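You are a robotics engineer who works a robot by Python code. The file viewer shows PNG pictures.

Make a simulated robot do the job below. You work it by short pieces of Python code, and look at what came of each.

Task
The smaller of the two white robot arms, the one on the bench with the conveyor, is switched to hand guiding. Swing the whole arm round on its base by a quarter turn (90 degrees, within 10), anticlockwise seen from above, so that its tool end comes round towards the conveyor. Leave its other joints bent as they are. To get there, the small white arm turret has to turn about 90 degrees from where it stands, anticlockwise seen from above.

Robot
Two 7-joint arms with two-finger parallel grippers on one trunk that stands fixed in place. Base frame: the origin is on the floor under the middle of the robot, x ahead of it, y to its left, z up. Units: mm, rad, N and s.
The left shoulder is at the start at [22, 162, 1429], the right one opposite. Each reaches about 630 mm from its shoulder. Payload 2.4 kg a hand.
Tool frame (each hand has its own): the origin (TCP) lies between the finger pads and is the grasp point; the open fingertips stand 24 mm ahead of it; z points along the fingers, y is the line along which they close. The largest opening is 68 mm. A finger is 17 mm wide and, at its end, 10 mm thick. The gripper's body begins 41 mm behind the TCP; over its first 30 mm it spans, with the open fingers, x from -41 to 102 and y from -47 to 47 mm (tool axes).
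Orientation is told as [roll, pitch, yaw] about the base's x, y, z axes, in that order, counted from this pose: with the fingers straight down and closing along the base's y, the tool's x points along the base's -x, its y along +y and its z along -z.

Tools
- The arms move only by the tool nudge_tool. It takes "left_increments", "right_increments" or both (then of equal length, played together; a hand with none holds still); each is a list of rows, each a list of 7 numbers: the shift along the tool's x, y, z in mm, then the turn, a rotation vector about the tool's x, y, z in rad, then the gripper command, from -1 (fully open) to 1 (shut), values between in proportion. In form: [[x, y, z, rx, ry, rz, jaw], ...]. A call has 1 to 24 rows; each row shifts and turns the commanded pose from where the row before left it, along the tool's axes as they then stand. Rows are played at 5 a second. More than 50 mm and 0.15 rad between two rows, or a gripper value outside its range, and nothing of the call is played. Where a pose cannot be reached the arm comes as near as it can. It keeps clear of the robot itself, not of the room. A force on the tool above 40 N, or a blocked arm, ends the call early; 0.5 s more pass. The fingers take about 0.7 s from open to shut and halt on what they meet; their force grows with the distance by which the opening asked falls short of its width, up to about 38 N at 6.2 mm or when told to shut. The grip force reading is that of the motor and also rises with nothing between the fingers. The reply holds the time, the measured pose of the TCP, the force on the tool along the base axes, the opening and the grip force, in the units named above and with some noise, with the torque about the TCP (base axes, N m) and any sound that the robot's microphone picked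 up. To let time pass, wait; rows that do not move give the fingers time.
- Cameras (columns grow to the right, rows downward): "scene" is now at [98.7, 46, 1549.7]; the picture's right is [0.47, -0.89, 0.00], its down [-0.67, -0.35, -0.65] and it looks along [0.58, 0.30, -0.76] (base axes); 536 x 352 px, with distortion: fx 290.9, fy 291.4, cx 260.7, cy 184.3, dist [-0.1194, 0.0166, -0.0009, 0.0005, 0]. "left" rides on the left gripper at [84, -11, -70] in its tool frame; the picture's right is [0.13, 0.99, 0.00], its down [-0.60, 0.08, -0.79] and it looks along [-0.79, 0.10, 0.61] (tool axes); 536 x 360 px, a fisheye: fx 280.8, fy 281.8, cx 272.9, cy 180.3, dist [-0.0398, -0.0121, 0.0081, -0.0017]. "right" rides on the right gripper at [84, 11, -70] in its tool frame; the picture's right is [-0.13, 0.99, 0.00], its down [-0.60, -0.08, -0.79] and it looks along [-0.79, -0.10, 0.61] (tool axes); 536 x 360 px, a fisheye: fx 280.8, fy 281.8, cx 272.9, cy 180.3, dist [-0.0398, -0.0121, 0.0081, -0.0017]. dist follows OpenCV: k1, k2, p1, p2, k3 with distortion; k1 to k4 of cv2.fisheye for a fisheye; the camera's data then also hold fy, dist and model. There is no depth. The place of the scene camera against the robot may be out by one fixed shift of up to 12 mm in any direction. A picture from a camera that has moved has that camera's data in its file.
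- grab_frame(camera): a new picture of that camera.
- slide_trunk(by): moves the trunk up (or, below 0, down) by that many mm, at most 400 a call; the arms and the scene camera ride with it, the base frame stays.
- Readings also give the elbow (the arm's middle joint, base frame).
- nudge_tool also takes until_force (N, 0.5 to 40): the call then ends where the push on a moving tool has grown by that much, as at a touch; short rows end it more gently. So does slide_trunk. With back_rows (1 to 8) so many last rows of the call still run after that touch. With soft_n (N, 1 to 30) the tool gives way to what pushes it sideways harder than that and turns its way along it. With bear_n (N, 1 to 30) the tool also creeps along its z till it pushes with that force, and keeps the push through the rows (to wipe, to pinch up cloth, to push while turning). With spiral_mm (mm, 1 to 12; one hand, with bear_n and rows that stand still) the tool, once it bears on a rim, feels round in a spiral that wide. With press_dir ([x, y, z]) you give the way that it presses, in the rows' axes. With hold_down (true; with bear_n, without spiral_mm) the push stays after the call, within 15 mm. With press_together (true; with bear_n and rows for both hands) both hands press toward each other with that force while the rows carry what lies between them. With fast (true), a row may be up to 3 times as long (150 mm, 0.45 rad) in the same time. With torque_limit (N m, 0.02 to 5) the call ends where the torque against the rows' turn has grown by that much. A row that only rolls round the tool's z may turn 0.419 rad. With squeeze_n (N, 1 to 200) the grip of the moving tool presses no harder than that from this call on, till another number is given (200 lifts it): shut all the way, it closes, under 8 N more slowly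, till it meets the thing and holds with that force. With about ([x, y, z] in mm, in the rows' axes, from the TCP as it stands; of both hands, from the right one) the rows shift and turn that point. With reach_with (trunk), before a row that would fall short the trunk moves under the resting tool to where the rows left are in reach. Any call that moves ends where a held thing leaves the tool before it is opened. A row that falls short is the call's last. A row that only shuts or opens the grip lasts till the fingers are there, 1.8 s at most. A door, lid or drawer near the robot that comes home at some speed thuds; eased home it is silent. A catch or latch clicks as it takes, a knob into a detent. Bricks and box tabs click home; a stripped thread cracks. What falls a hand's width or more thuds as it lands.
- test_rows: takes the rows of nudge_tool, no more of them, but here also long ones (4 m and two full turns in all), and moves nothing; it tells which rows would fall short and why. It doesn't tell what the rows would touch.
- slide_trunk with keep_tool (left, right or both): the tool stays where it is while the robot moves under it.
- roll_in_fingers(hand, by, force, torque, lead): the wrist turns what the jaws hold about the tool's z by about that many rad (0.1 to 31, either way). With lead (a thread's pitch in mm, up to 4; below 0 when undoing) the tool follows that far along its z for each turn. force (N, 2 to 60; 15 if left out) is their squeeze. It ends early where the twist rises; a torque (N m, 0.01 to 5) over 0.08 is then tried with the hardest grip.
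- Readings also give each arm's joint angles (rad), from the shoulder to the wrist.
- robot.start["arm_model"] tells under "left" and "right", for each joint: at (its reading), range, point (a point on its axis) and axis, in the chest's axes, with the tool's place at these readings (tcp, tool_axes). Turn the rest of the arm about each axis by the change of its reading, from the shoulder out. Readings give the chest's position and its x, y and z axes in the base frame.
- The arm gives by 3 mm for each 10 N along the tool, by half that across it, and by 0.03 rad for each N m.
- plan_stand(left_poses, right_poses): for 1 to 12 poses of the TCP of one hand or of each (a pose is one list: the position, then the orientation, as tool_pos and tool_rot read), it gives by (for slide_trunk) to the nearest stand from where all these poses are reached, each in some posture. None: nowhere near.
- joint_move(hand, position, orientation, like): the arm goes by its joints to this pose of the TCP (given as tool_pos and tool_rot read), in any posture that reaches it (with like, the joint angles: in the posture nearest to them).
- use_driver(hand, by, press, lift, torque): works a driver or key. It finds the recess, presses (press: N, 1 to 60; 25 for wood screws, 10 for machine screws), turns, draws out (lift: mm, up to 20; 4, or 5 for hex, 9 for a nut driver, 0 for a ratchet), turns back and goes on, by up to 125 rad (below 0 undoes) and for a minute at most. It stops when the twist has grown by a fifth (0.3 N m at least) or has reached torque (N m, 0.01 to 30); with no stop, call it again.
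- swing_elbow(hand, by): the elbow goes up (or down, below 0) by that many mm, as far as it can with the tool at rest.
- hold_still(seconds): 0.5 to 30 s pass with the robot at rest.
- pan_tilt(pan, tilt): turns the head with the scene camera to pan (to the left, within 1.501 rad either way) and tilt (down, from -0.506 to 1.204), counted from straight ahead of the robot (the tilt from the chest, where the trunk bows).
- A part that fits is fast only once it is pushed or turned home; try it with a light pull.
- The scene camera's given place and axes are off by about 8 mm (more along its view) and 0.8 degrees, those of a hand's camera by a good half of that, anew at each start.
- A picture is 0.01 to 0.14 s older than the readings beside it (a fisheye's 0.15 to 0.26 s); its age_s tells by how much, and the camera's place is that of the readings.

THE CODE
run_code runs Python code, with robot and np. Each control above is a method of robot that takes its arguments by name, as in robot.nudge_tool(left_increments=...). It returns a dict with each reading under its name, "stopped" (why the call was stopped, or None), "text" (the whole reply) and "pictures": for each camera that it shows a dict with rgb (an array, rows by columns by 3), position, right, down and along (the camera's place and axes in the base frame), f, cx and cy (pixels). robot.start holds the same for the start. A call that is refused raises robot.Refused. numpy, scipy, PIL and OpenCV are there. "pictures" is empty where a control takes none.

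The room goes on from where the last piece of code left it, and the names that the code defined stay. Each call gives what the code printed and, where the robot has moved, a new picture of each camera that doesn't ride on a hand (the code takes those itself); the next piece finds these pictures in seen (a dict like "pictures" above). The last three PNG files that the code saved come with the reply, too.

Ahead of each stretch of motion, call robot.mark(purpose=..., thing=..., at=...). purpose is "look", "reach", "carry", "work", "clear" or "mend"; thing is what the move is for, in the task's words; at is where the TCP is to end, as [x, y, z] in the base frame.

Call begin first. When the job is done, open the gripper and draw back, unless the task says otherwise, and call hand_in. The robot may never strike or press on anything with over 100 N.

Request:
begin()

```text
The code runs in /workdir/runs/start0.
time_s: 0.0
left_tool_pos: [222.5, 325.9, 1423.6]
left_tool_rot: [-0.001, 0.0, 0.001]
left_force: [0.3, -0.4, 0.2]
left_torque: [0.02, 0.01, -0.01]
left_opening: 67.8
left_grip_force: 0.2
left_joint angles: [0.365, 2.028, 0.014, 1.95, 2.122, -1.754, 0.353]
left_elbow: [9.5, 377.6, 1538.8]
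right_tool_pos: [277.8, 4.2, 1420.5]
right_tool_rot: [0.0, 0.002, -0.001]
right_force: [0.3, -0.2, 0.6]
right_torque: [0.02, -0.02, 0.0]
right_opening: 68.0
right_grip_force: 0.0
right_joint angles: [2.119, 0.318, -1.546, 1.73, 2.11, -1.67, 1.445]
right_elbow: [221.8, -207.9, 1550.3]
trunk travel left (down, up): [-642.0, 208.0]
chest position: [4.9, 5.2, 1429.1]
chest axes: [[1.0, -0.0002, -0.0096], [0.0002, 1.0, -0.0019], [0.0096, 0.0019, 1.0]]
head pan, tilt: [0.485, 0.86]
at 0 s; pictures: scene
```

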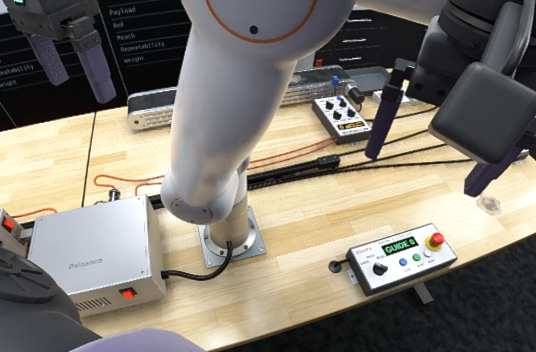

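```python
from PIL import Image
import cv2, json
print(robot.start.keys())
print(robot.start['arm_model'])
def save(p,name,s=2):
    im=Image.fromarray(p['rgb']); im=im.resize((im.width*s,im.height*s),Image.LANCZOS); im.save(name)
P={}
for c in ['scene','left','right']:
    r=robot.grab_frame(camera=c)
    p=r['pictures'][c]; P[c+'0']=p
    print(c,{k:v for k,v in p.items() if k!='rgb'})
    save(p,c+'0.png')
```

```text
dict_keys(['stopped', 'text', 'time_s', 'left_tool_pos', 'left_tool_rot', 'left_force', 'left_torque', 'left_opening', 'left_grip_force', 'left_joint angles', 'left_elbow', 'right_tool_pos', 'right_tool_rot', 'right_force', 'right_torque', 'right_opening', 'right_grip_force', 'right_joint angles', 'right_elbow', 'trunk travel left (down, up)', 'chest position', 'chest axes', 'head pan, tilt', 'pictures', 'arm_model'])
{'left': {'at': [0.36547, 2.02772, 0.01414, 1.94988, 2.12319, -1.75353, 0.35203], 'range': [[-1.15192, 2.96706], [-0.40143, 2.56563], [-2.56563, 2.56563], [0.03491, 2.51327], [-2.86234, 2.86234], [-2.00713, 2.00713], [-3.00197, 3.00197]], 'point': [[15.5, 98.3, 0.5], [15.5, 159.5, 0.6], [4.1, 223.8, 30.3], [1.8, 373.8, 109.2], [72.0, 371.6, 136.5], [210.3, 320.8, 165.4], [211.0, 321.0, 110.4]], 'axis': [[0.0, -1.0, -0.0019], [0.9328, -0.0007, 0.3603], [0.159, -0.8966, -0.4133], [0.3365, 0.4427, -0.8311], [-0.9211, 0.3382, -0.1927], [-0.3432, -0.9392, -0.008], [-0.0133, -0.0036, 0.9999]], 'slides': [False, False, False, False, False, False, False], 'tcp': [212.5, 321.4, -0.5], 'tool_axes': [[-0.9999, -0.0016, -0.0133], [-0.0017, 1.0, 0.0036], [0.0133, 0.0036, -0.9999]]}, 'right': {'at': [2.1197, 0.31765, -1.54706, 1.72892, 2.11063, -1.6708, 1.44531], 'range': [[-1.15192, 2.96706], [-0.40143, 2.56563], [-2.56563, 2.56563], [0.03491, 2.51327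], [-2.86234, 2.86234], [-2.00713, 2.00713], [-3.00197, 3.00197]], 'point': [[15.5, -103.9, 0.1], [15.5, -165.0, 0.0], [73.6, -187.5, 35.7], [215.6, -215.1, 123.9], [246.3, -149.6, 144.9], [264.8, -1.4, 160.7], [265.4, -1.2, 105.7]], 'axis': [[0.0, -1.0, -0.0019], [0.5244, 0.0017, -0.8515], [0.8089, -0.3133, 0.4976], [-0.5306, -0.0242, 0.8473], [0.1229, 0.9868, 0.1052], [0.9921, -0.1248, 0.011], [0.0116, 0.004, -0.9999]], 'slides': [False, False, False, False, False, False, False], 'tcp': [266.7, -0.7, -5.3], 'tool_axes': [[-0.9999, -0.0004, -0.0116], [-0.0004, 1.0, 0.004], [0.0116, 0.004, -0.9999]]}}
scene {'position': array([  98.7,   46. , 1549.7]), 'right': array([ 4.657e-01, -8.850e-01,  3.000e-04]), 'down': array([-0.6725, -0.3541, -0.6499]), 'along': array([ 0.5752,  0.3025, -0.76  ]), 'f': 290.9, 'cx': 260.7, 'cy': 184.3, 'fy': 291.4, 'dist': array([-0.1194,  0.0166, -0.0009,  0.0005,  0.    ]), 'model': 'radial', 'age_s': 0.111}
left {'position': array([ 138.3,  316. , 1492.1]), 'right': array([-1.309e-01,  9.914e-01, -8.000e-04]), 'down': array([0.6036, 0.0804, 0.7932]), 'along': array([ 0.7865,  0.1033, -0.609 ]), 'f': 280.8, 'cx': 272.9, 'cy': 180.3, 'fy': 281.8, 'dist': array([-0.0398, -0.0121,  0.0081, -0.0017]), 'model': 'fisheye', 'age_s': 0.162}
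right {'position': array([ 195.1,   15. , 1490.6]), 'right': array([ 1.282e-01,  9.917e-01, -5.000e-04]), 'down': array([ 0.6062, -0.078 ,  0.7915]), 'along': array([ 0.7849, -0.1018, -0.6112]), 'f': 280.8, 'cx': 272.9, 'cy': 180.3, 'fy': 281.8, 'dist': array([-0.0398, -0.0121,  0.0081, -0.0017]), 'model': 'fisheye', 'age_s': 0.232}
at 0 s; pictures: scene0.png, left0.png, right0.png
```

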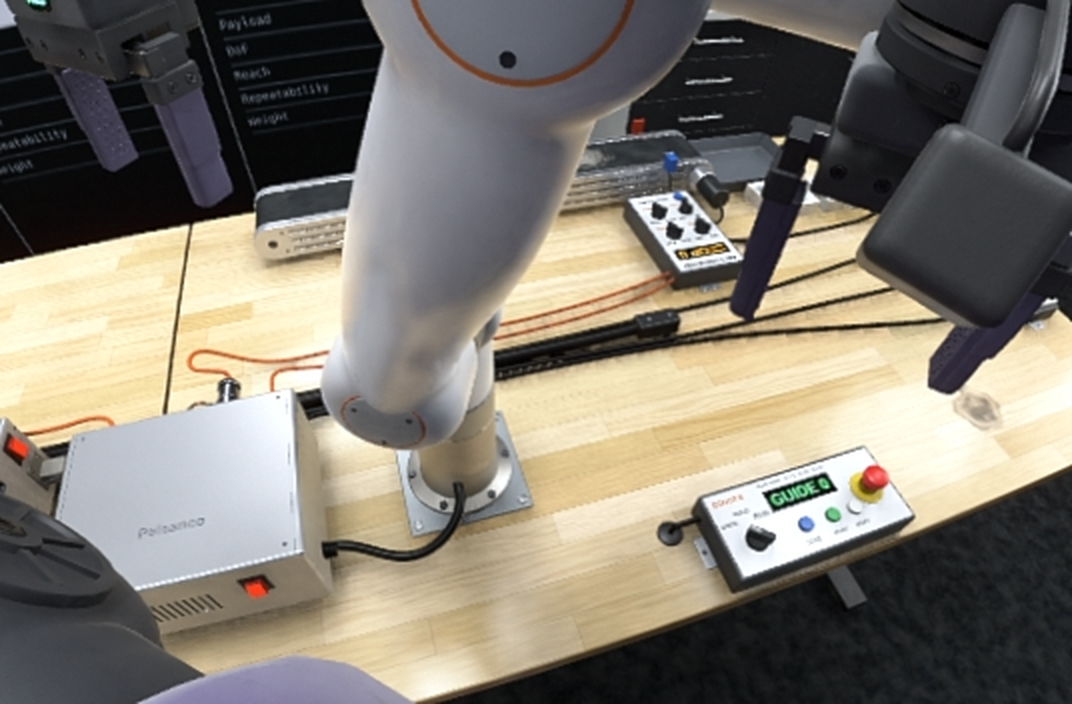

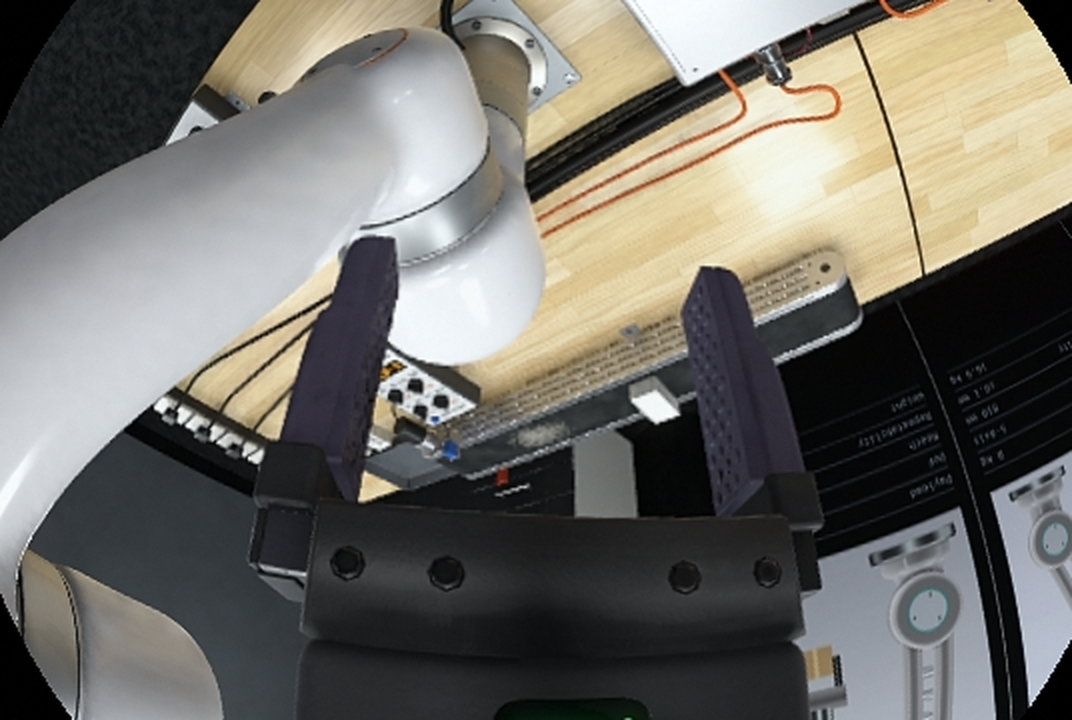

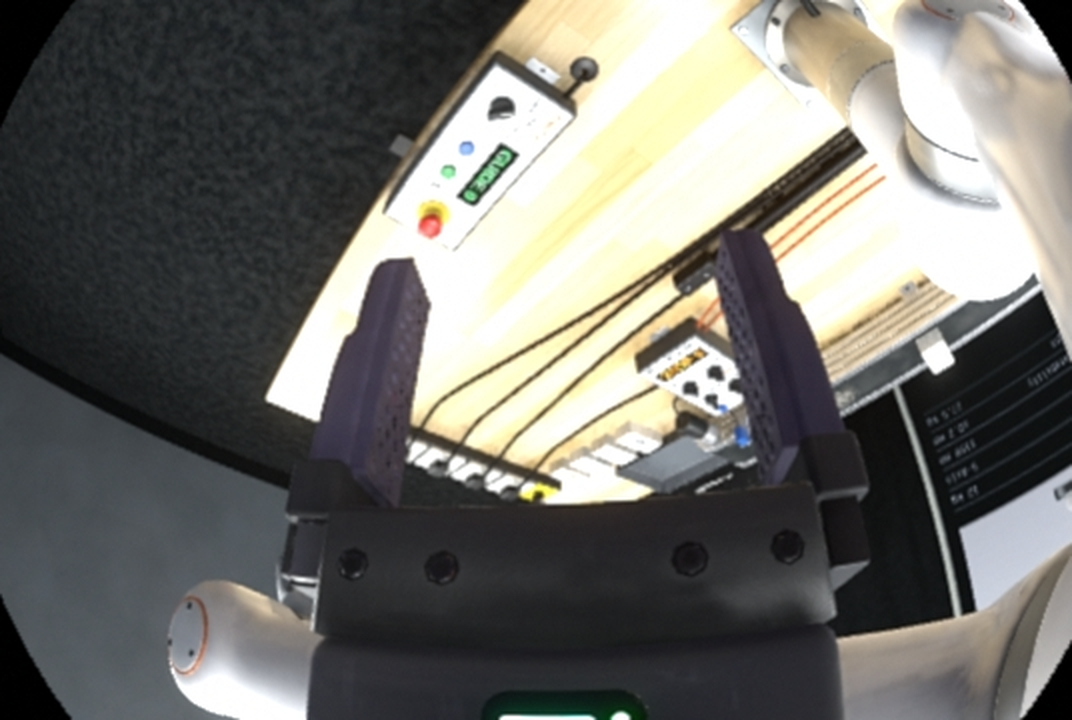

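```python
def ray(p,u,v):
    K=np.array([[p['f'],0,p['cx']],[0,p['fy'],p['cy']],[0,0,1.]])
    pt=np.array([[[u,v]]],float)
    if p['model']=='fisheye': n=cv2.fisheye.undistortPoints(pt,K,np.array(p['dist']))[0,0]
    else: n=cv2.undistortPointsIter(pt,K,np.array(p['dist']),None,None,(3,100,1e-9))[0,0]
    d=n[0]*p['right']+n[1]*p['down']+p['along']
    return np.array(p['position'],float),d/np.linalg.norm(d)
def proj(p,X):
    X=np.atleast_2d(X).astype(float)-p['position']
    c=np.stack([X@p['right'],X@p['down'],X@p['along']],1)
    if p['model']=='fisheye':
        r=np.hypot(c[:,0],c[:,1]); th=np.arctan2(r,c[:,2]); k=p['dist']
        td=th*(1+k[0]*th**2+k[1]*th**4+k[2]*th**6+k[3]*th**8)
        return np.stack([p['f']*td*c[:,0]/r+p['cx'],p['fy']*td*c[:,1]/r+p['cy']],1)
    K=np.array([[p['f'],0,p['cx']],[0,p['fy'],p['cy']],[0,0,1.]])
    return cv2.projectPoints(c,np.zeros(3),np.zeros(3),K,np.array(p['dist']))[0][:,0]
def tri(obs):
    A=np.zeros((3,3));b=np.zeros(3);R=[]
    for p,u,v in obs:
        o,d=ray(p,u,v);M=np.eye(3)-np.outer(d,d);A+=M;b+=M@o;R.append((o,M))
    X=np.linalg.solve(A,b)
    return X.round(1),[round(float(np.linalg.norm(M@(X-o))),1) for o,M in R]
def h(p,u,v,s=2): return (p,(u+.5)/s-.5,(v+.5)/s-.5)
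S,L,R_=P['scene0'],P['left0'],P['right0']
print('estop',tri([h(S,875,476),h(R_,430,225)]))
print('blue',tri([h(S,806,523),h(R_,467,148)]))
print('grommet',tri([h(S,669,533),h(R_,584,68)]))
print('conv end',tri([h(S,272,244),h(L,825,268)]))
print('blue sens',tri([h(S,671,160),h(L,450,451),h(R_,742,435)]))
robot.mark(purpose='look',thing='small white arm')
r=robot.pan_tilt(pan=0.0,tilt=0.35)
print(r['text'])
p=robot.grab_frame(camera='scene')['pictures']['scene'];P['s1']=p;save(p,'s1.png')
print({k:v for k,v in p.items() if k!='rgb'})
```

```text
estop (array([ 573.7, -167.9,  983.5]), [2.2, 2.2])
blue (array([ 494.3, -109.5,  957. ]), [1.5, 1.5])
grommet (array([427.5,  26.5, 928.8]), [2.2, 2.2])
conv end (array([565.6, 757.8, 974.9]), [12.0, 12.0])
blue sens (array([1080.2,  256.9, 1002.5]), [4.8, 7.2, 3.5])
time_s: 1.3
left_tool_pos: [222.4, 326.2, 1423.5]
left_tool_rot: [-0.003, 0.0, 0.001]
left_force: [1.0, 0.3, -0.4]
left_torque: [0.02, 0.0, -0.02]
left_opening: 67.8
left_grip_force: 0.0
left_joint angles: [0.367, 2.026, 0.014, 1.948, 2.124, -1.756, 0.351]
left_elbow: [6.7, 374.3, 1535.2]
right_tool_pos: [278.2, 4.3, 1420.6]
right_tool_rot: [-0.002, 0.002, -0.001]
right_force: [0.8, 0.8, 0.0]
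right_torque: [0.0, 0.0, 0.01]
right_opening: 68.0
right_grip_force: 0.2
right_joint angles: [2.119, 0.316, -1.548, 1.726, 2.11, -1.672, 1.443]
right_elbow: [221.8, -207.9, 1550.3]
trunk travel left (down, up): [-642.0, 208.0]
chest position: [4.9, 5.2, 1429.1]
chest axes: [[1.0, 0.0, -0.0096], [0.0, 1.0, -0.002], [0.0096, 0.002, 1.0]]
head pan, tilt: [0.002, 0.353]
{'position': array([ 131.4,    3.3, 1603.2]), 'right': array([ 0.0011, -1.    ,  0.002 ]), 'down': array([-0.3478, -0.0022, -0.9376]), 'along': array([ 9.376e-01,  3.000e-04, -3.478e-01]), 'f': 290.9, 'cx': 260.7, 'cy': 184.3, 'fy': 291.4, 'dist': array([-0.1194,  0.0166, -0.0009,  0.0005,  0.    ]), 'model': 'radial', 'age_s': 0.111}
at 1 s; pictures: scene, s1.png
```

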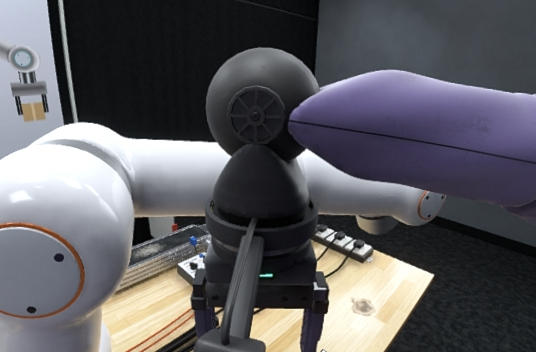

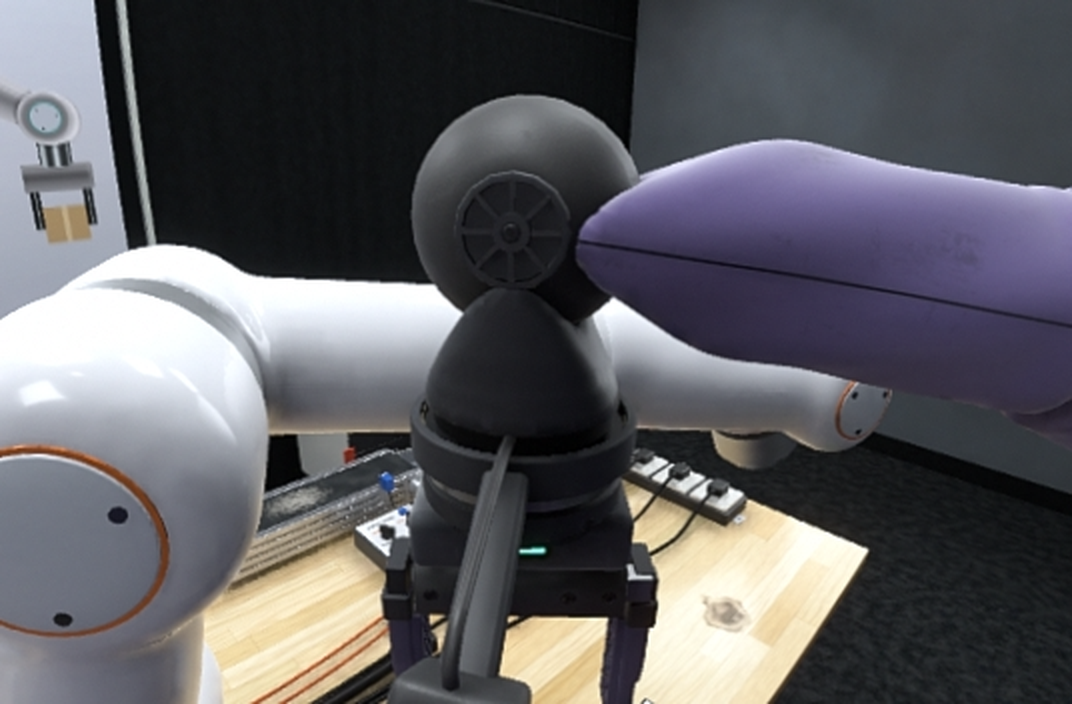

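```python
S1=P['s1']
def onz(o,z):
    a,d=ray(*o); return (a+d*(z-a[2])/d[2]).round(1)
def crop(p,box,name,s=6):
    im=Image.fromarray(p['rgb']).crop(box); im=im.resize((im.width*s,im.height*s),Image.BICUBIC); im.save(name)
print('wrist cap',tri([h(S1,863,407),h(R_,188,635)]))
print('elbow screw',tri([h(S1,63,620),h(S,508,60)]))
print('shoulder cap',tri([h(S,383,422),h(L,355,55)]))
print('knot',tri([h(S1,724,612),h(S,977,409)]))
print('table corner',tri([h(S1,868,548),h(R_,266,400)]))
for uv in [(411,535),(534,504),(502,411),(459,472)]:
    print(uv,onz(h(S,*uv),930))
crop(S,(150,150,290,290),'c1.png');crop(L,(130,0,310,190),'c2.png',5);crop(R_,(350,0,536,160),'c3.png',5)
```

```text
wrist cap (array([ 415.6, -189.6, 1473.7]), [2.6, 2.6])
elbow screw (array([ 239. ,  125.3, 1490.1]), [1.6, 1.6])
shoulder cap (array([ 248.5,  233. , 1231.1]), [5.6, 5.6])
knot (array([ 919.3, -367.2,  838.7]), [10.2, 10.2])
table corner (array([ 922.9, -607.1,  970.7]), [6.3, 6.3])
(411, 535) [288.7 288.8 930. ]
(534, 504) [389.8 183.  930. ]
(502, 411) [491.1 282.1 930. ]
(459, 472) [385.5 283.7 930. ]
at 1 s; pictures: c1.png, c2.png, c3.png
```

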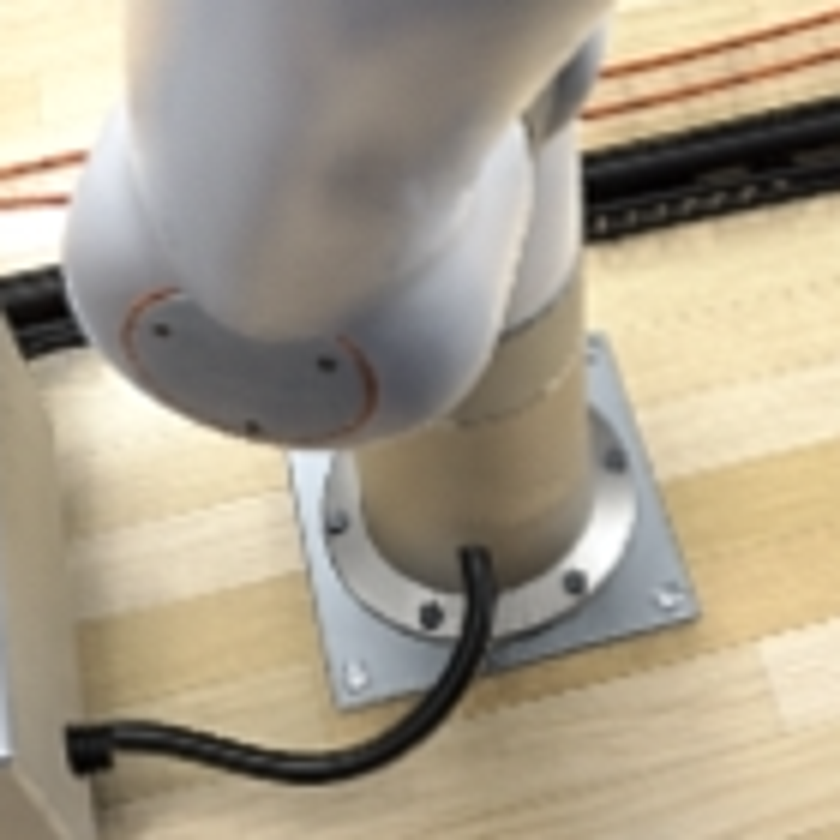

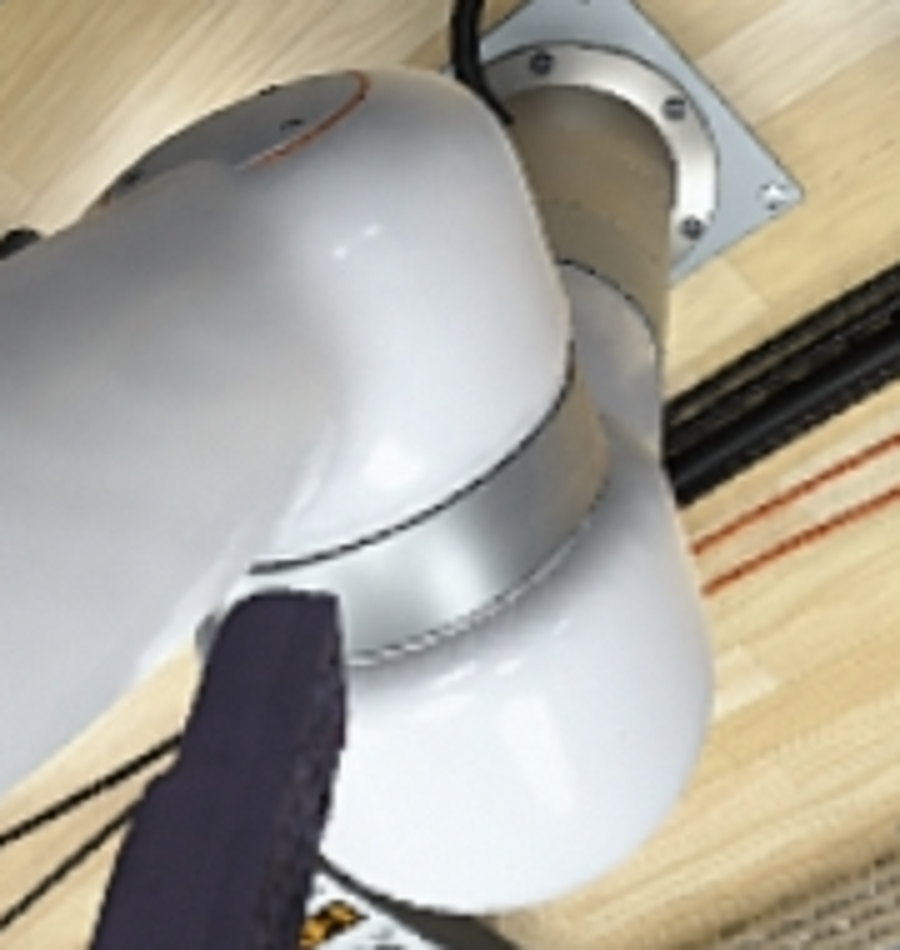

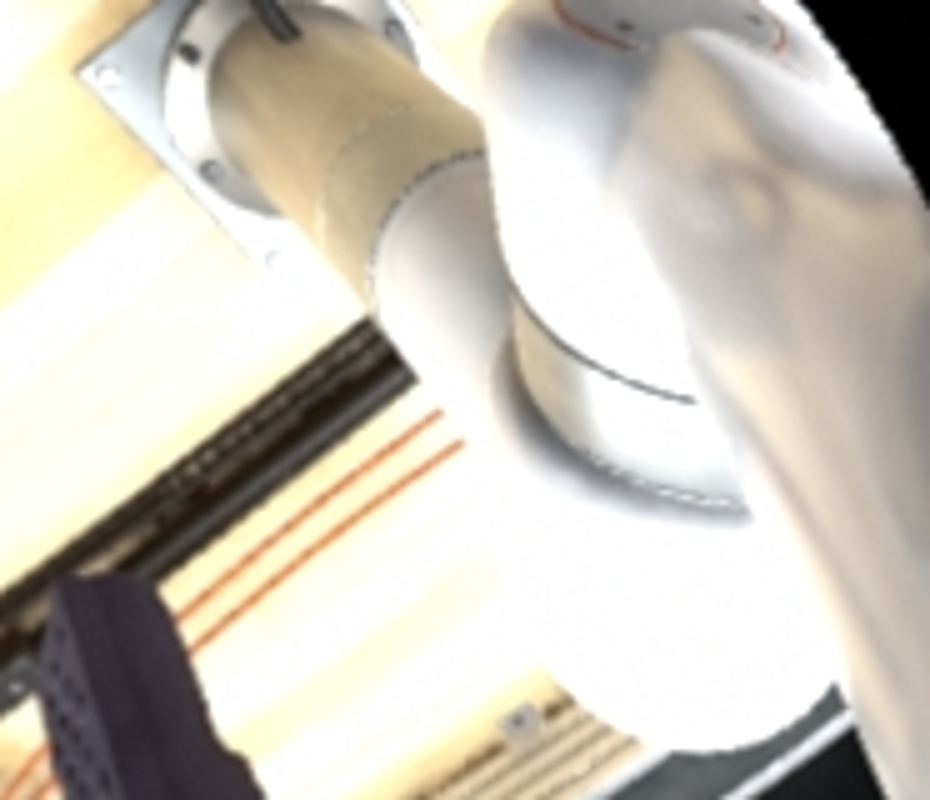

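```python
robot.mark(purpose='look',thing='small white arm')
r=robot.pan_tilt(pan=0.70,tilt=0.45)
p=robot.grab_frame(camera='scene')['pictures']['scene'];P['s2']=p;save(p,'s2.png')
print({k:v for k,v in p.items() if k!='rgb'})
```

```text
{'position': array([ 103. ,   75.4, 1592.2]), 'right': array([ 6.445e-01, -7.646e-01, -6.000e-04]), 'down': array([-0.3348, -0.2816, -0.8992]), 'along': array([ 0.6874,  0.5798, -0.4375]), 'f': 290.9, 'cx': 260.7, 'cy': 184.3, 'fy': 291.4, 'dist': array([-0.1194,  0.0166, -0.0009,  0.0005,  0.    ]), 'model': 'radial', 'age_s': 0.108}
at 3 s; pictures: scene, s2.png
```

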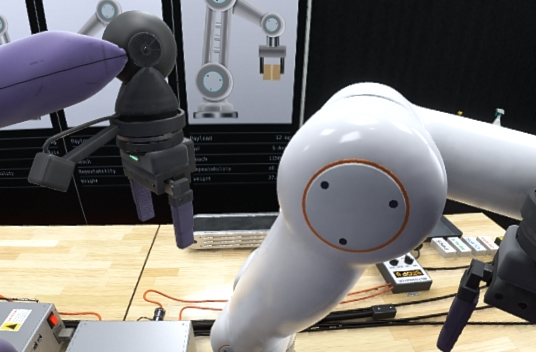

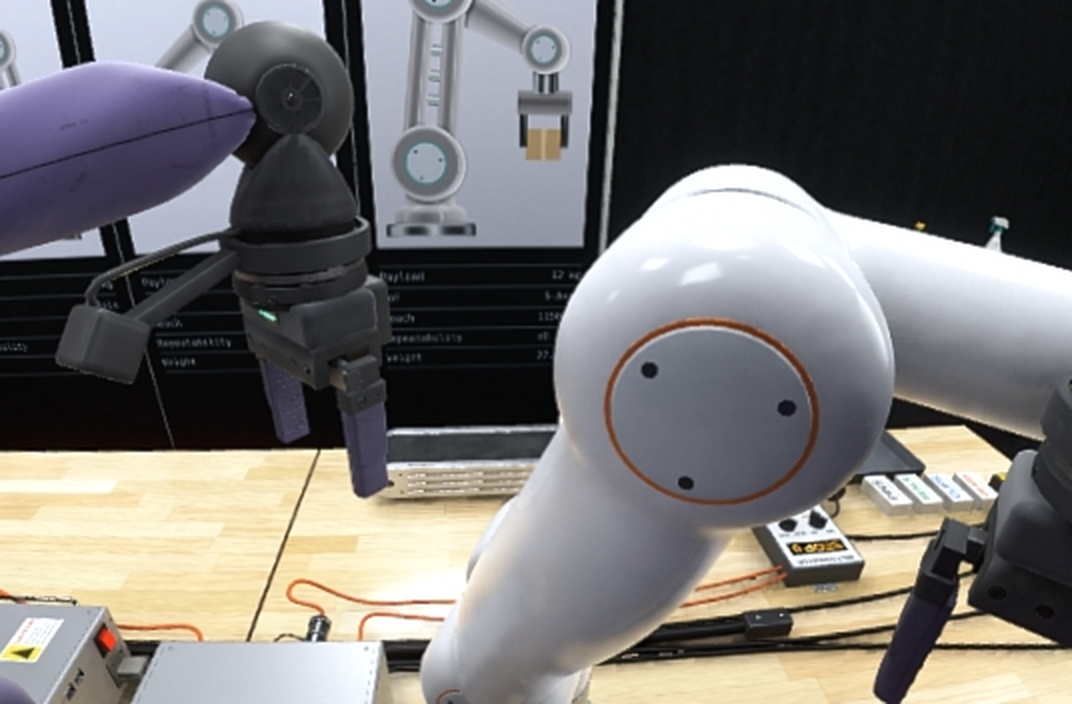

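```python
from scipy.optimize import least_squares
S2=P['s2']
def cz(p,box,s,u,v): return (p,box[0]+(u+.5)/s-.5,box[1]+(v+.5)/s-.5)
c1=lambda u,v:cz(S,(150,150),6,u,v); c2=lambda u,v:cz(L,(130,0),5,u,v); c3=lambda u,v:cz(R_,(350,0),5,u,v)
print('el screw low',tri([h(S1,63,620),h(S,508,60),h(S2,686,483)]))
print('el screw right',tri([h(S1,118,515),h(S2,787,408)]))
print('plate screw near right',tri([c1(668,598),c3(107,77)]))
print('plate corner',tri([c1(700,616),c3(76,68)]))
print('plate screw far right',tri([c1(592,350),c3(273,262)]))
print('bolt a',tri([c1(574,582),c3(190,50)]))
print('bolt b',tri([c1(615,459),c3(210,171)]))
print('bolt d',tri([c1(336,521),c3(397,30),c2(541,63)]))
print('sh screw L',tri([c1(161,330),c3(755,18),c2(291,124)]))
print('sh screw R',tri([c1(327,364),c3(626,26),c2(130,178)]))
print('sh screw low',tri([c1(253,428),c2(268,91)]))
for z in (935,945):
  print(z,[onz(o,z)[:2] for o in [c1(574,582),c1(615,459),c1(431,615),c1(336,521),c2(541,63),c2(675,107),c2(692,229),c3(190,50),c3(210,171),c3(397,30)]])
def orange(p,box):
    a=p['rgb'].astype(float); m=(a[...,0]-a[...,2]>45)&(a[...,0]-a[...,1]>30)
    vv,uu=np.nonzero(m); k=(uu>=box[0])&(uu<box[2])&(vv>=box[1])&(vv<box[3]); return np.stack([uu[k],vv[k]],1)
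def fitring(views,x0):
    O=[];D=[]
    for p,box in views:
        pts=orange(p,box); print(len(pts),end=' ')
        for u,v in pts:
            o,d=ray(p,u,v);O.append(o);D.append(d)
    O=np.array(O);D=np.array(D)
    def res(x):
        n=np.array([np.cos(x[3]),np.sin(x[3]),0]);t=((x[:3]-O)@n)/(D@n);X=O+D*t[:,None]
        return (np.linalg.norm(X-x[:3],axis=1)-x[4])/t*290
    s=least_squares(res,x0,loss='soft_l1');print(s.x[:3].round(1),np.degrees(s.x[3]).round(1),s.x[4].round(1),np.std(s.fun).round(2));return s.x
e=fitring([(S,(200,0,325,50)),(S1,(0,215,92,325)),(S2,(298,155,415,257))],[240,130,1515,.2,30])
```

```text
el screw low (array([ 239.6,  126.3, 1489. ]), [1.7, 1.8, 1.2])
el screw right (array([ 247.2,  105.9, 1519. ]), [1.3, 1.3])
plate screw near right (array([386.2, 195.6, 933.8]), [1.8, 1.8])
plate corner (array([376.4, 176.6, 952.2]), [2.1, 2.1])
plate screw far right (array([471.4, 277.6, 942.8]), [1.3, 1.3])
bolt a (array([364. , 223.9, 957.7]), [2.3, 2.3])
bolt b (array([424. , 239.7, 949.3]), [2.1, 2.1])
bolt d (array([ 308.2,  278.4, 1033.1]), [8.0, 13.7, 17.5])
sh screw L (array([ 239.3,  248.1, 1247. ]), [6.1, 1.0, 5.7])
sh screw R (array([ 251.7,  213. , 1242.8]), [5.5, 0.9, 5.3])
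sh screw low (array([ 244.7,  233.9, 1211.4]), [5.4, 5.4])
935 [array([375.8, 232.9]), array([433.4, 246.1]), array([337., 275.]), array([354.3, 331.7]), array([322.3, 269.1]), array([337.5, 324.9]), array([394.7, 338.9]), array([369.7, 230.6]), array([428.5, 243.7]), array([348.7, 330.5])]
945 [array([371.3, 229.9]), array([427.9, 242.9]), array([333.1, 271.3]), array([350.1, 327.1]), array([319. , 269.9]), array([333.9, 324.7]), array([390.1, 338.5]), array([366.6, 226.7]), array([424.3, 239.5]), array([345.9, 324.8])]
323 600 573 [ 245.3  126.3 1509. ] 19.1 28.8 2.0
at 3 s; pictures: none, as the robot has not moved
```

```python
from scipy.spatial.transform import Rotation as Rot, Slerp
from PIL import ImageDraw
R0=np.diag([-1.,1,-1])
def Rm(rpy): return Rot.from_euler('xyz',rpy).as_matrix()@R0
def rpy(R): return Rot.from_matrix(R@R0).as_euler('xyz')
def pose(r,hd='right'): return np.array(r[hd+'_tool_pos'],float),Rm(r[hd+'_tool_rot'])
def rows(p0,Ra,poses,jaw):
    out=[]
    for i,(p,R) in enumerate(poses):
        j=jaw[i] if hasattr(jaw,'__len__') else jaw
        out.append([float(x) for x in [*(Ra.T@(p-p0)),*Rot.from_matrix(Ra.T@R).as_rotvec(),j]]);p0,Ra=p,R
    return out
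def overlay(p,pts,name,s=3):
    im=Image.fromarray(p['rgb']);im=im.resize((im.width*s,im.height*s),Image.LANCZOS);d=ImageDraw.Draw(im)
    for u,v in proj(p,np.array(pts)):
        u=(u+.5)*s;v=(v+.5)*s;d.ellipse([u-2,v-2,u+2,v+2],fill=(0,255,0))
    im.save(name)
last=r
pts=[]
for hd in ('left','right'):
    p,R=pose(last,hd)
    for sy in(-1,1):
        for x in(-8.5,8.5):
            for y in(34,44): pts.append(p+R@[x,sy*y,24])
overlay(S,pts,'o0.png');overlay(S2,pts,'o2.png')
def Rh(az,dn=0):
    a=np.radians(az);d=np.radians(dn)
    z=np.array([np.cos(a)*np.cos(d),np.sin(a)*np.cos(d),-np.sin(d)]);y=np.array([-np.sin(a),np.cos(a),0]);return np.stack([np.cross(y,z),y,z],1)
B=np.array([383,283,0.]);H0=-71.
def un(hd):
    a=np.radians(hd);return np.array([np.cos(a),np.sin(a),0]),np.array([-np.sin(a),np.cos(a),0])
def contact(hd,az,dn=0,rad=110,lat=-186,z=1509,gap=0):
    u,n=un(hd);R=Rh(az,dn)
    tip=B+rad*u+(lat-gap-9*abs(R[:,1]@n)-6*abs(R[:,0]@n))*n+[0,0,z]
    return tip-24*R[:,2],R
p0,Ra=pose(last)
for dn in (0,15):
  for az0,az1 in((72,58),(65,55),(78,60)):
    ps=[contact(H0,az0,dn,gap=20)]+[contact(H0+t*92,az0+(az1-az0)*t,dn*(1-t)) for t in np.linspace(0,1,10)]
    t=robot.test_rows(right_increments=rows(p0,Ra,ps,1))
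    print(dn,az0,az1,ps[0][0].round(),ps[-1][0].round(),t['text'])
```

```text
0 72 58 [ 210.   87. 1509.] [ 542.  122. 1509.] right hand would fall short: row 1 (row 1: joint 4 at its end (1 is at the shoulder); short by 32.0 mm and 0.454 rad; another posture of the arm reaches the last pose; with reach_with the robot looks for a place from which the rows are in reach)
0 65 55 [ 208.   88. 1509.] [ 541.  122. 1509.] right hand would fall short: row 1, 2 (row 1: joint 4 at its end (1 is at the shoulder); short by 35.0 mm and 0.489 rad; another posture of the arm reaches the last pose; with reach_with the robot looks for a place from which the rows are in reach)
0 78 60 [ 212.   86. 1509.] [ 543.  121. 1509.] right hand would fall short: row 1 (row 1: joint 4 at its end (1 is at the shoulder); short by 16.0 mm and 0.227 rad; another posture of the arm reaches the last pose; with reach_with the robot looks for a place from which the rows are in reach)
15 72 58 [ 209.   87. 1515.] [ 542.  122. 1509.] every row is in reach
15 65 55 [ 207.   88. 1515.] [ 541.  122. 1509.] every row is in reach
15 78 60 [ 211.   86. 1515.] [ 543.  121. 1509.] every row is in reach
at 3 s; pictures: scene, o0.png, o2.png
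```

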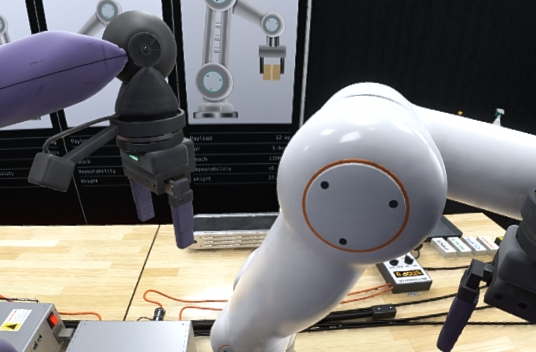

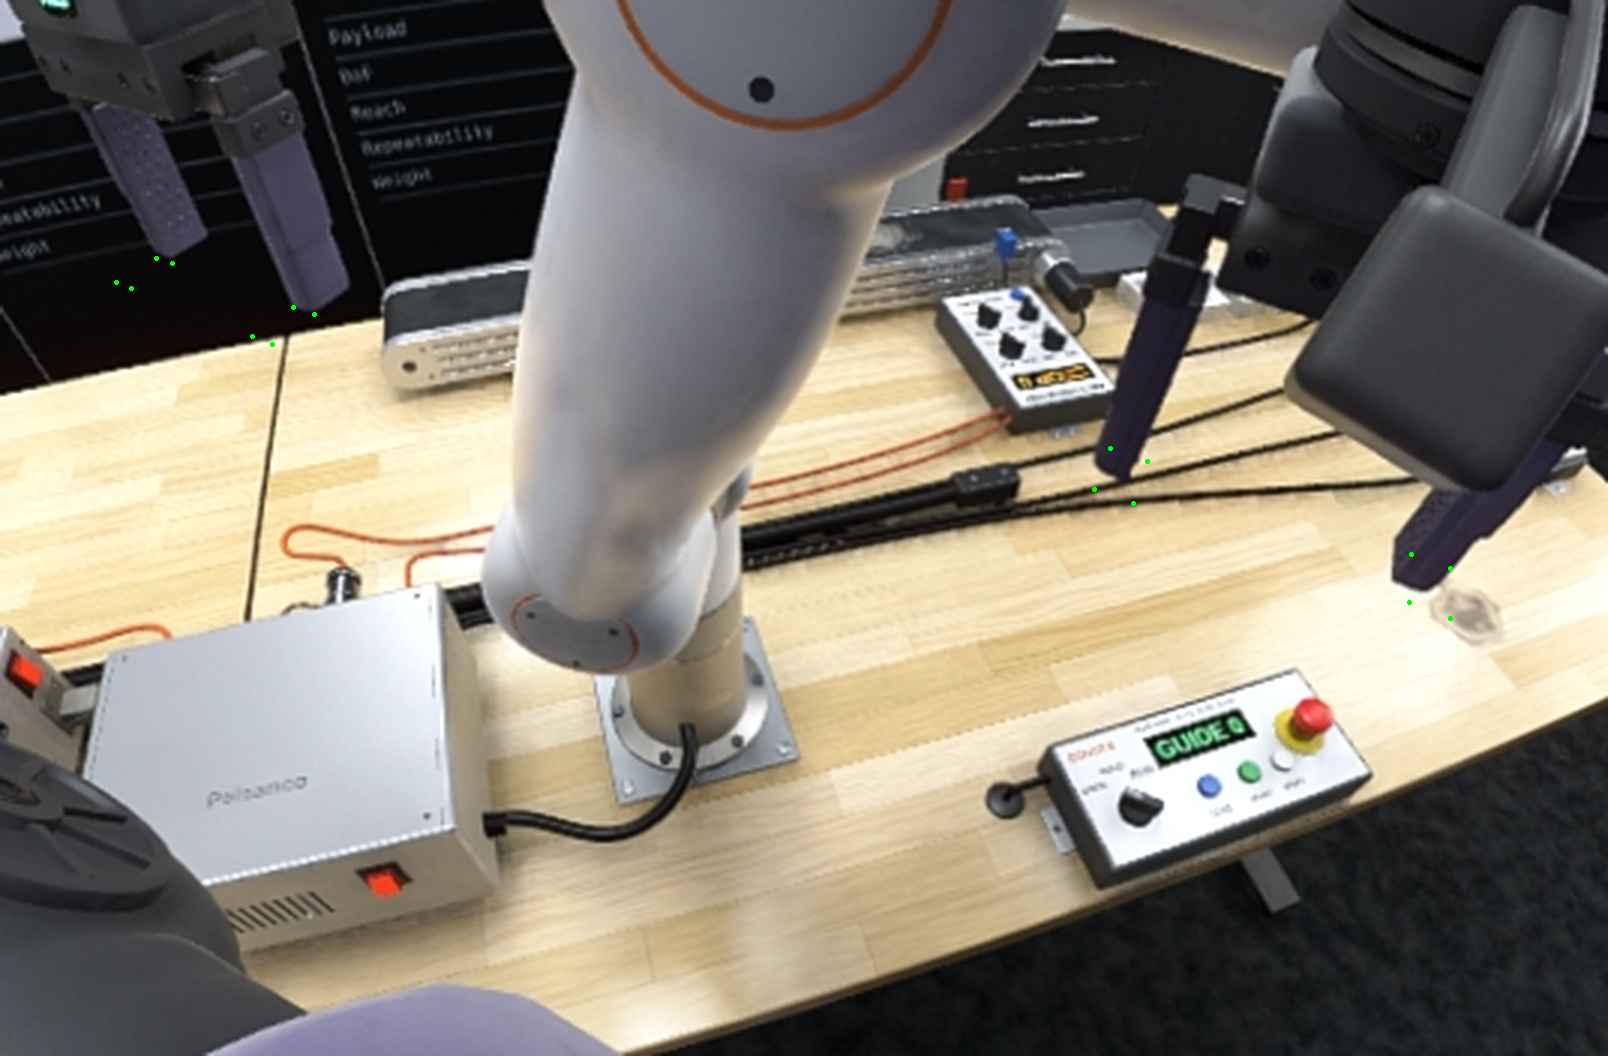

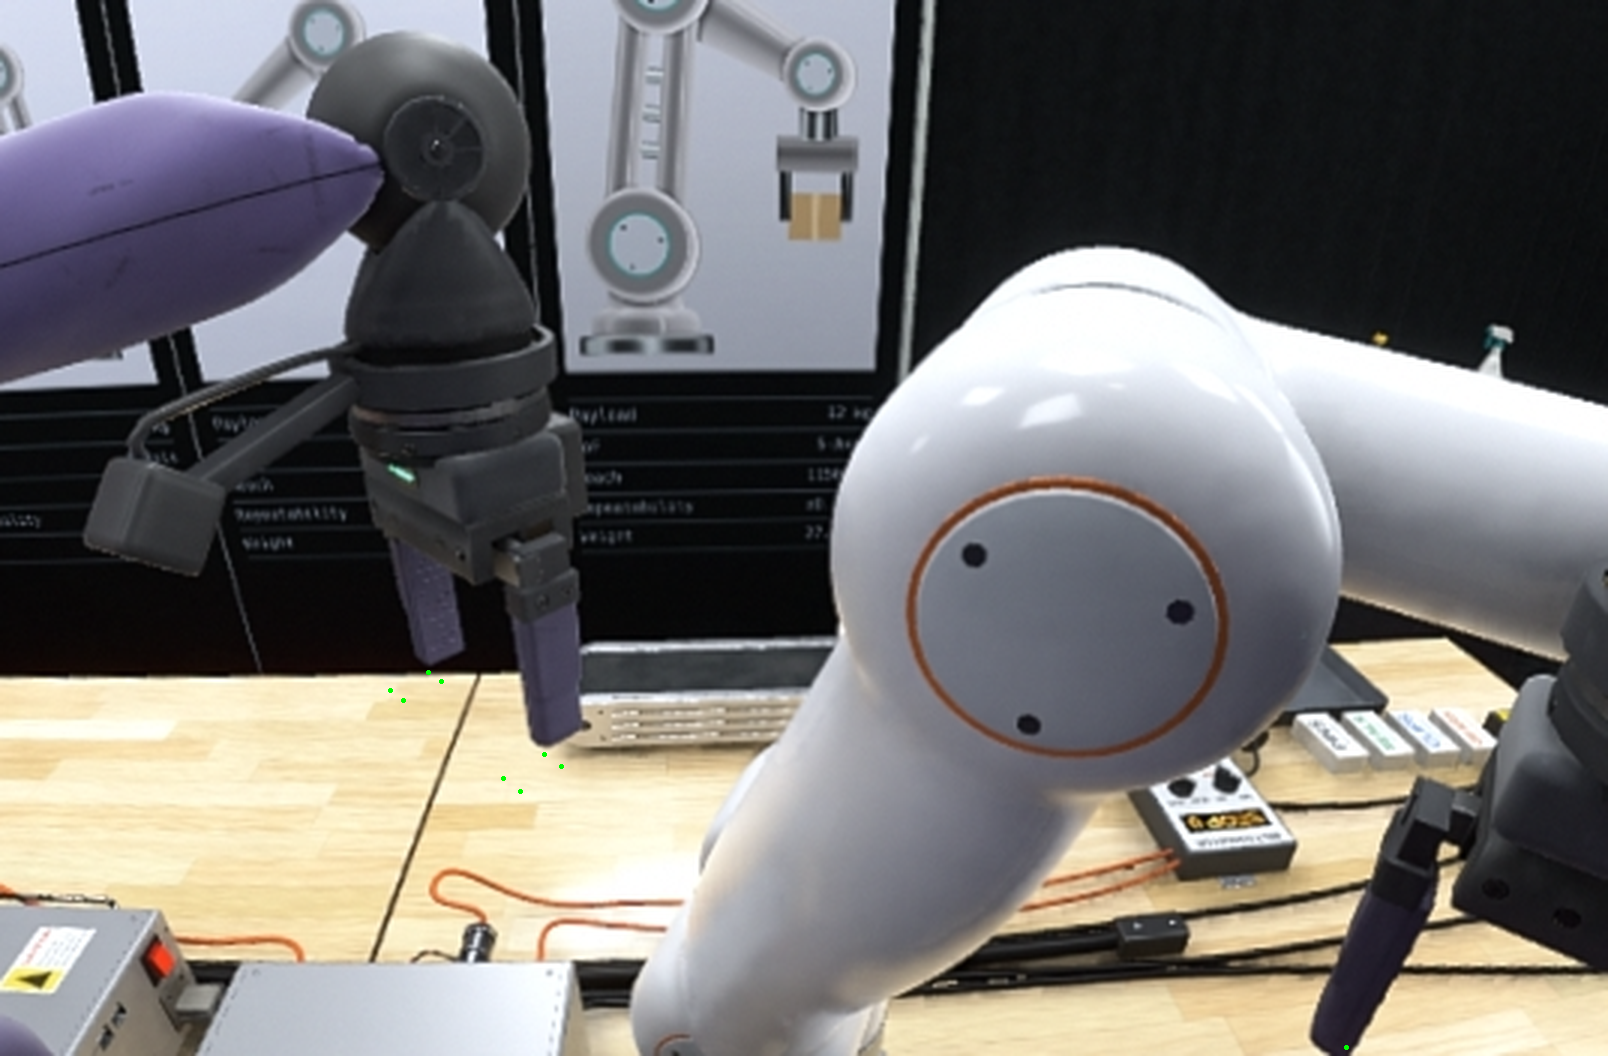

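```python
AM=robot.start['arm_model']
def fk(r,hd,q=None):
    m=AM[hd];q=np.array(r[hd+'_joint angles'] if q is None else q);R=np.eye(3);t=np.zeros(3);pts=[];ax=[]
    C=np.array(r['chest axes']).T;c=np.array(r['chest position'])
    for i in range(7):
        p=np.array(m['point'][i]);a=np.array(m['axis'][i]);a/=np.linalg.norm(a)
        pts.append(c+C@(R@p+t));ax.append(C@R@a)
        Ri=Rot.from_rotvec(a*(q[i]-m['at'][i])).as_matrix();t=t+R@(p-Ri@p);R=R@Ri
    return np.array(pts),np.array(ax),c+C@(R@np.array(m['tcp'])+t)
pl,Rl=pose(last,'left');pr,Rr=pose(last,'right')
fl=fk(last,'left');fr=fk(last,'right');print(fl[2],pl,fr[2],pr)
known=[(h(S,184,246,3),pl+Rl@[0,39,24]),(h(S,322,297,3),pl+Rl@[0,-39,24]),(h(S,1120,458,3),pr+Rr@[0,39,24]),(h(S,1420,563,3),pr+Rr@[0,-39,24]),
(h(S2,442,654,3),pl+Rl@[0,39,24]),(h(S2,556,732,3),pl+Rl@[0,-39,24]),(h(S2,1337,1040,3),pr+Rr@[0,39,24]),
(h(L,375,238),pl+Rl@[7,-39,24]),(h(L,718,268),pl+Rl@[7,39,24]),(h(R_,394,260),pr+Rr@[7,-39,24]),(h(R_,741,230),pr+Rr@[7,39,24])]
hubs=[(h(S2,436,147,3),pl-166*Rl[:,2],fl[1][5]),(h(S1,511,232),pr-166*Rr[:,2],-fr[1][5])]
feat=[[h(S,875,476),h(R_,430,225)],[h(S,806,523),h(R_,467,148)],[h(S,669,533),h(R_,584,68)],[h(S,272,244),h(L,825,268),h(S2,586,724,3)],
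[h(S,671,160),h(L,450,451),h(R_,742,435),h(S1,386,481)],[h(S1,63,620),h(S,508,60),h(S2,686,483)],[h(S1,118,515),h(S2,787,408)],
[c1(668,598),c3(107,77)],[c1(161,330),c3(755,18),c2(291,124)],[c1(327,364),c3(626,26),c2(130,178)],[c1(253,428),c2(268,91)],[h(S,638,126),h(L,502,477),h(S1,349,455)],[h(S1,863,407),h(R_,188,635)],[h(S,418,595,3),h(L,695,69)]]
bolts=[(c1(615,459),1),(c1(574,582),0),(c1(431,615),-1),(c1(336,521),-2),(c2(541,63),-1),(c2(675,107),-2),(c2(692,229),-3),(c3(190,50),0),(c3(210,171),1),(c3(397,30),-2)]
def corr(p,x,kind):
    k={'scene':0,'left':6,'right':12}[kind];A=np.stack([p['right'],p['down'],p['along']],1);q=dict(p)
    q['position']=p['position']+A@x[k:k+3]+(x[18:21] if kind=='scene' else 0);A=A@Rot.from_rotvec(x[k+3:k+6]).as_matrix()
    q['right'],q['down'],q['along']=A.T;return q
kind=lambda p:'left' if p is L else 'right' if p is R_ else 'scene'
def res(x):
    cc={id(p):corr(p,x,kind(p)) for p in (S,S1,S2,L,R_)}
    e=lambda o,X:proj(cc[id(o[0])],X)[0]-o[1:]
    o=[]
    for ob,X in known:o+=list(e(ob,X)/(2.5 if kind(ob[0])=='scene' else 4))
    for ob,X,a in hubs:o+=list(e(ob,X+a*x[21])/3)
    for ob,k in bolts:
        a=x[26]+k*np.pi/3;o+=list(e(ob,x[22:25]+x[25]*np.array([np.cos(a),np.sin(a),0]))/.7)
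    for i,f in enumerate(feat):
        for ob in f:o+=list(e(ob,x[27+3*i:30+3*i])/.8)
    o+=list(x[:21]/np.array([4,4,7,.01,.01,.01]+[3,3,3,.006,.006,.006]*2+[6,6,6]))+[(x[21]-38)/8]
    return np.array(o)
x0=np.concatenate([np.zeros(21),[38,383,283,945,57,-1.85]]+[tri(f)[0] for f in feat])
sol=least_squares(res,x0,loss='soft_l1',x_scale='jac');X=sol.x
np.set_printoptions(suppress=True,precision=3,linewidth=150)
print(X[:27]);print(X[27:].reshape(-1,3).round(1));print(np.std(sol.fun),sol.fun[:26].round(1))
print('sd base',np.sqrt(np.diag(np.linalg.inv(sol.jac.T@sol.jac)))[22:25])
Sc,S1c,S2c=[corr(p,X,'scene') for p in (S,S1,S2)]
e0=fitring([(Sc,(200,0,325,50)),(S1c,(0,215,92,325)),(S2c,(298,155,415,257))],[240,130,1515,.2,30])
```

```text
[ 217.2381004   326.41660279 1425.85732234] [ 222.4  326.  1423.6] [ 272.26837943    4.05653734 1421.21786589] [ 278.3    4.  1420.5]
[ -3.248  -0.043 -11.411  -0.008   0.003  -0.02   -0.944  -2.318  -1.566  -0.006   0.001   0.004  -5.045  -1.427  -1.715   0.004   0.005  -0.009
  -4.559  -0.093  -4.285  38.807 380.985 283.404 930.315  58.987  -1.858]
[[ 564.8 -170.2  990.3]
 [ 491.9 -116.1  952.8]
 [ 428.9   20.5  909.4]
 [ 564.5  767.1  962.5]
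 [1063.3  257.4 1008.2]
 [ 213.   117.2 1497.7]
 [ 220.1   98.3 1525.4]
 [ 386.9  197.1  906.3]
 [ 233.7  248.  1241.7]
 [ 246.6  212.5 1237.4]
 [ 239.   233.6 1206.3]
 [1170.7  360.5 1002. ]
 [ 410.5 -191.9 1472.3]
 [ 301.1  466.9 1037.5]]
0.42507207583872997 [-0.6 -0.  -0.5  0.2  0.5 -0.1 -0.6  0.5 -0.5  0.1 -0.4  0.7  0.3 -0.5 -0.5 -0.3 -0.2 -0.1 -0.   0.2 -0.4  0.4 -0.2  0.1  0.1  0.1]
sd base [4.023 2.804 7.737]
323 600 573 [ 215.5  116.  1517.5] 20.5 26.2 0.85
at 3 s; pictures: none, as the robot has not moved
```

```python
def sheet(items,name,s=6):
    ims=[Image.fromarray((255*(p['rgb']/255.)**g).astype('uint8')).crop(b) for p,b,g in items]
    W=max(i.width for i in ims)*s;H=sum(i.height for i in ims)*s;o=Image.new('RGB',(W,H));y=0
    for i in ims:o.paste(i.resize((i.width*s,i.height*s),Image.BICUBIC),(0,y));y+=i.height*s
    o.save(name)
sheet([(S,(300,50,480,180),.6)],'a.png');sheet([(S1,(160,215,340,352),.6)],'b.png');sheet([(S2,(356,220,536,352),.6)],'c.png')
```

```text
at 3 s; pictures: a.png, b.png, c.png
```

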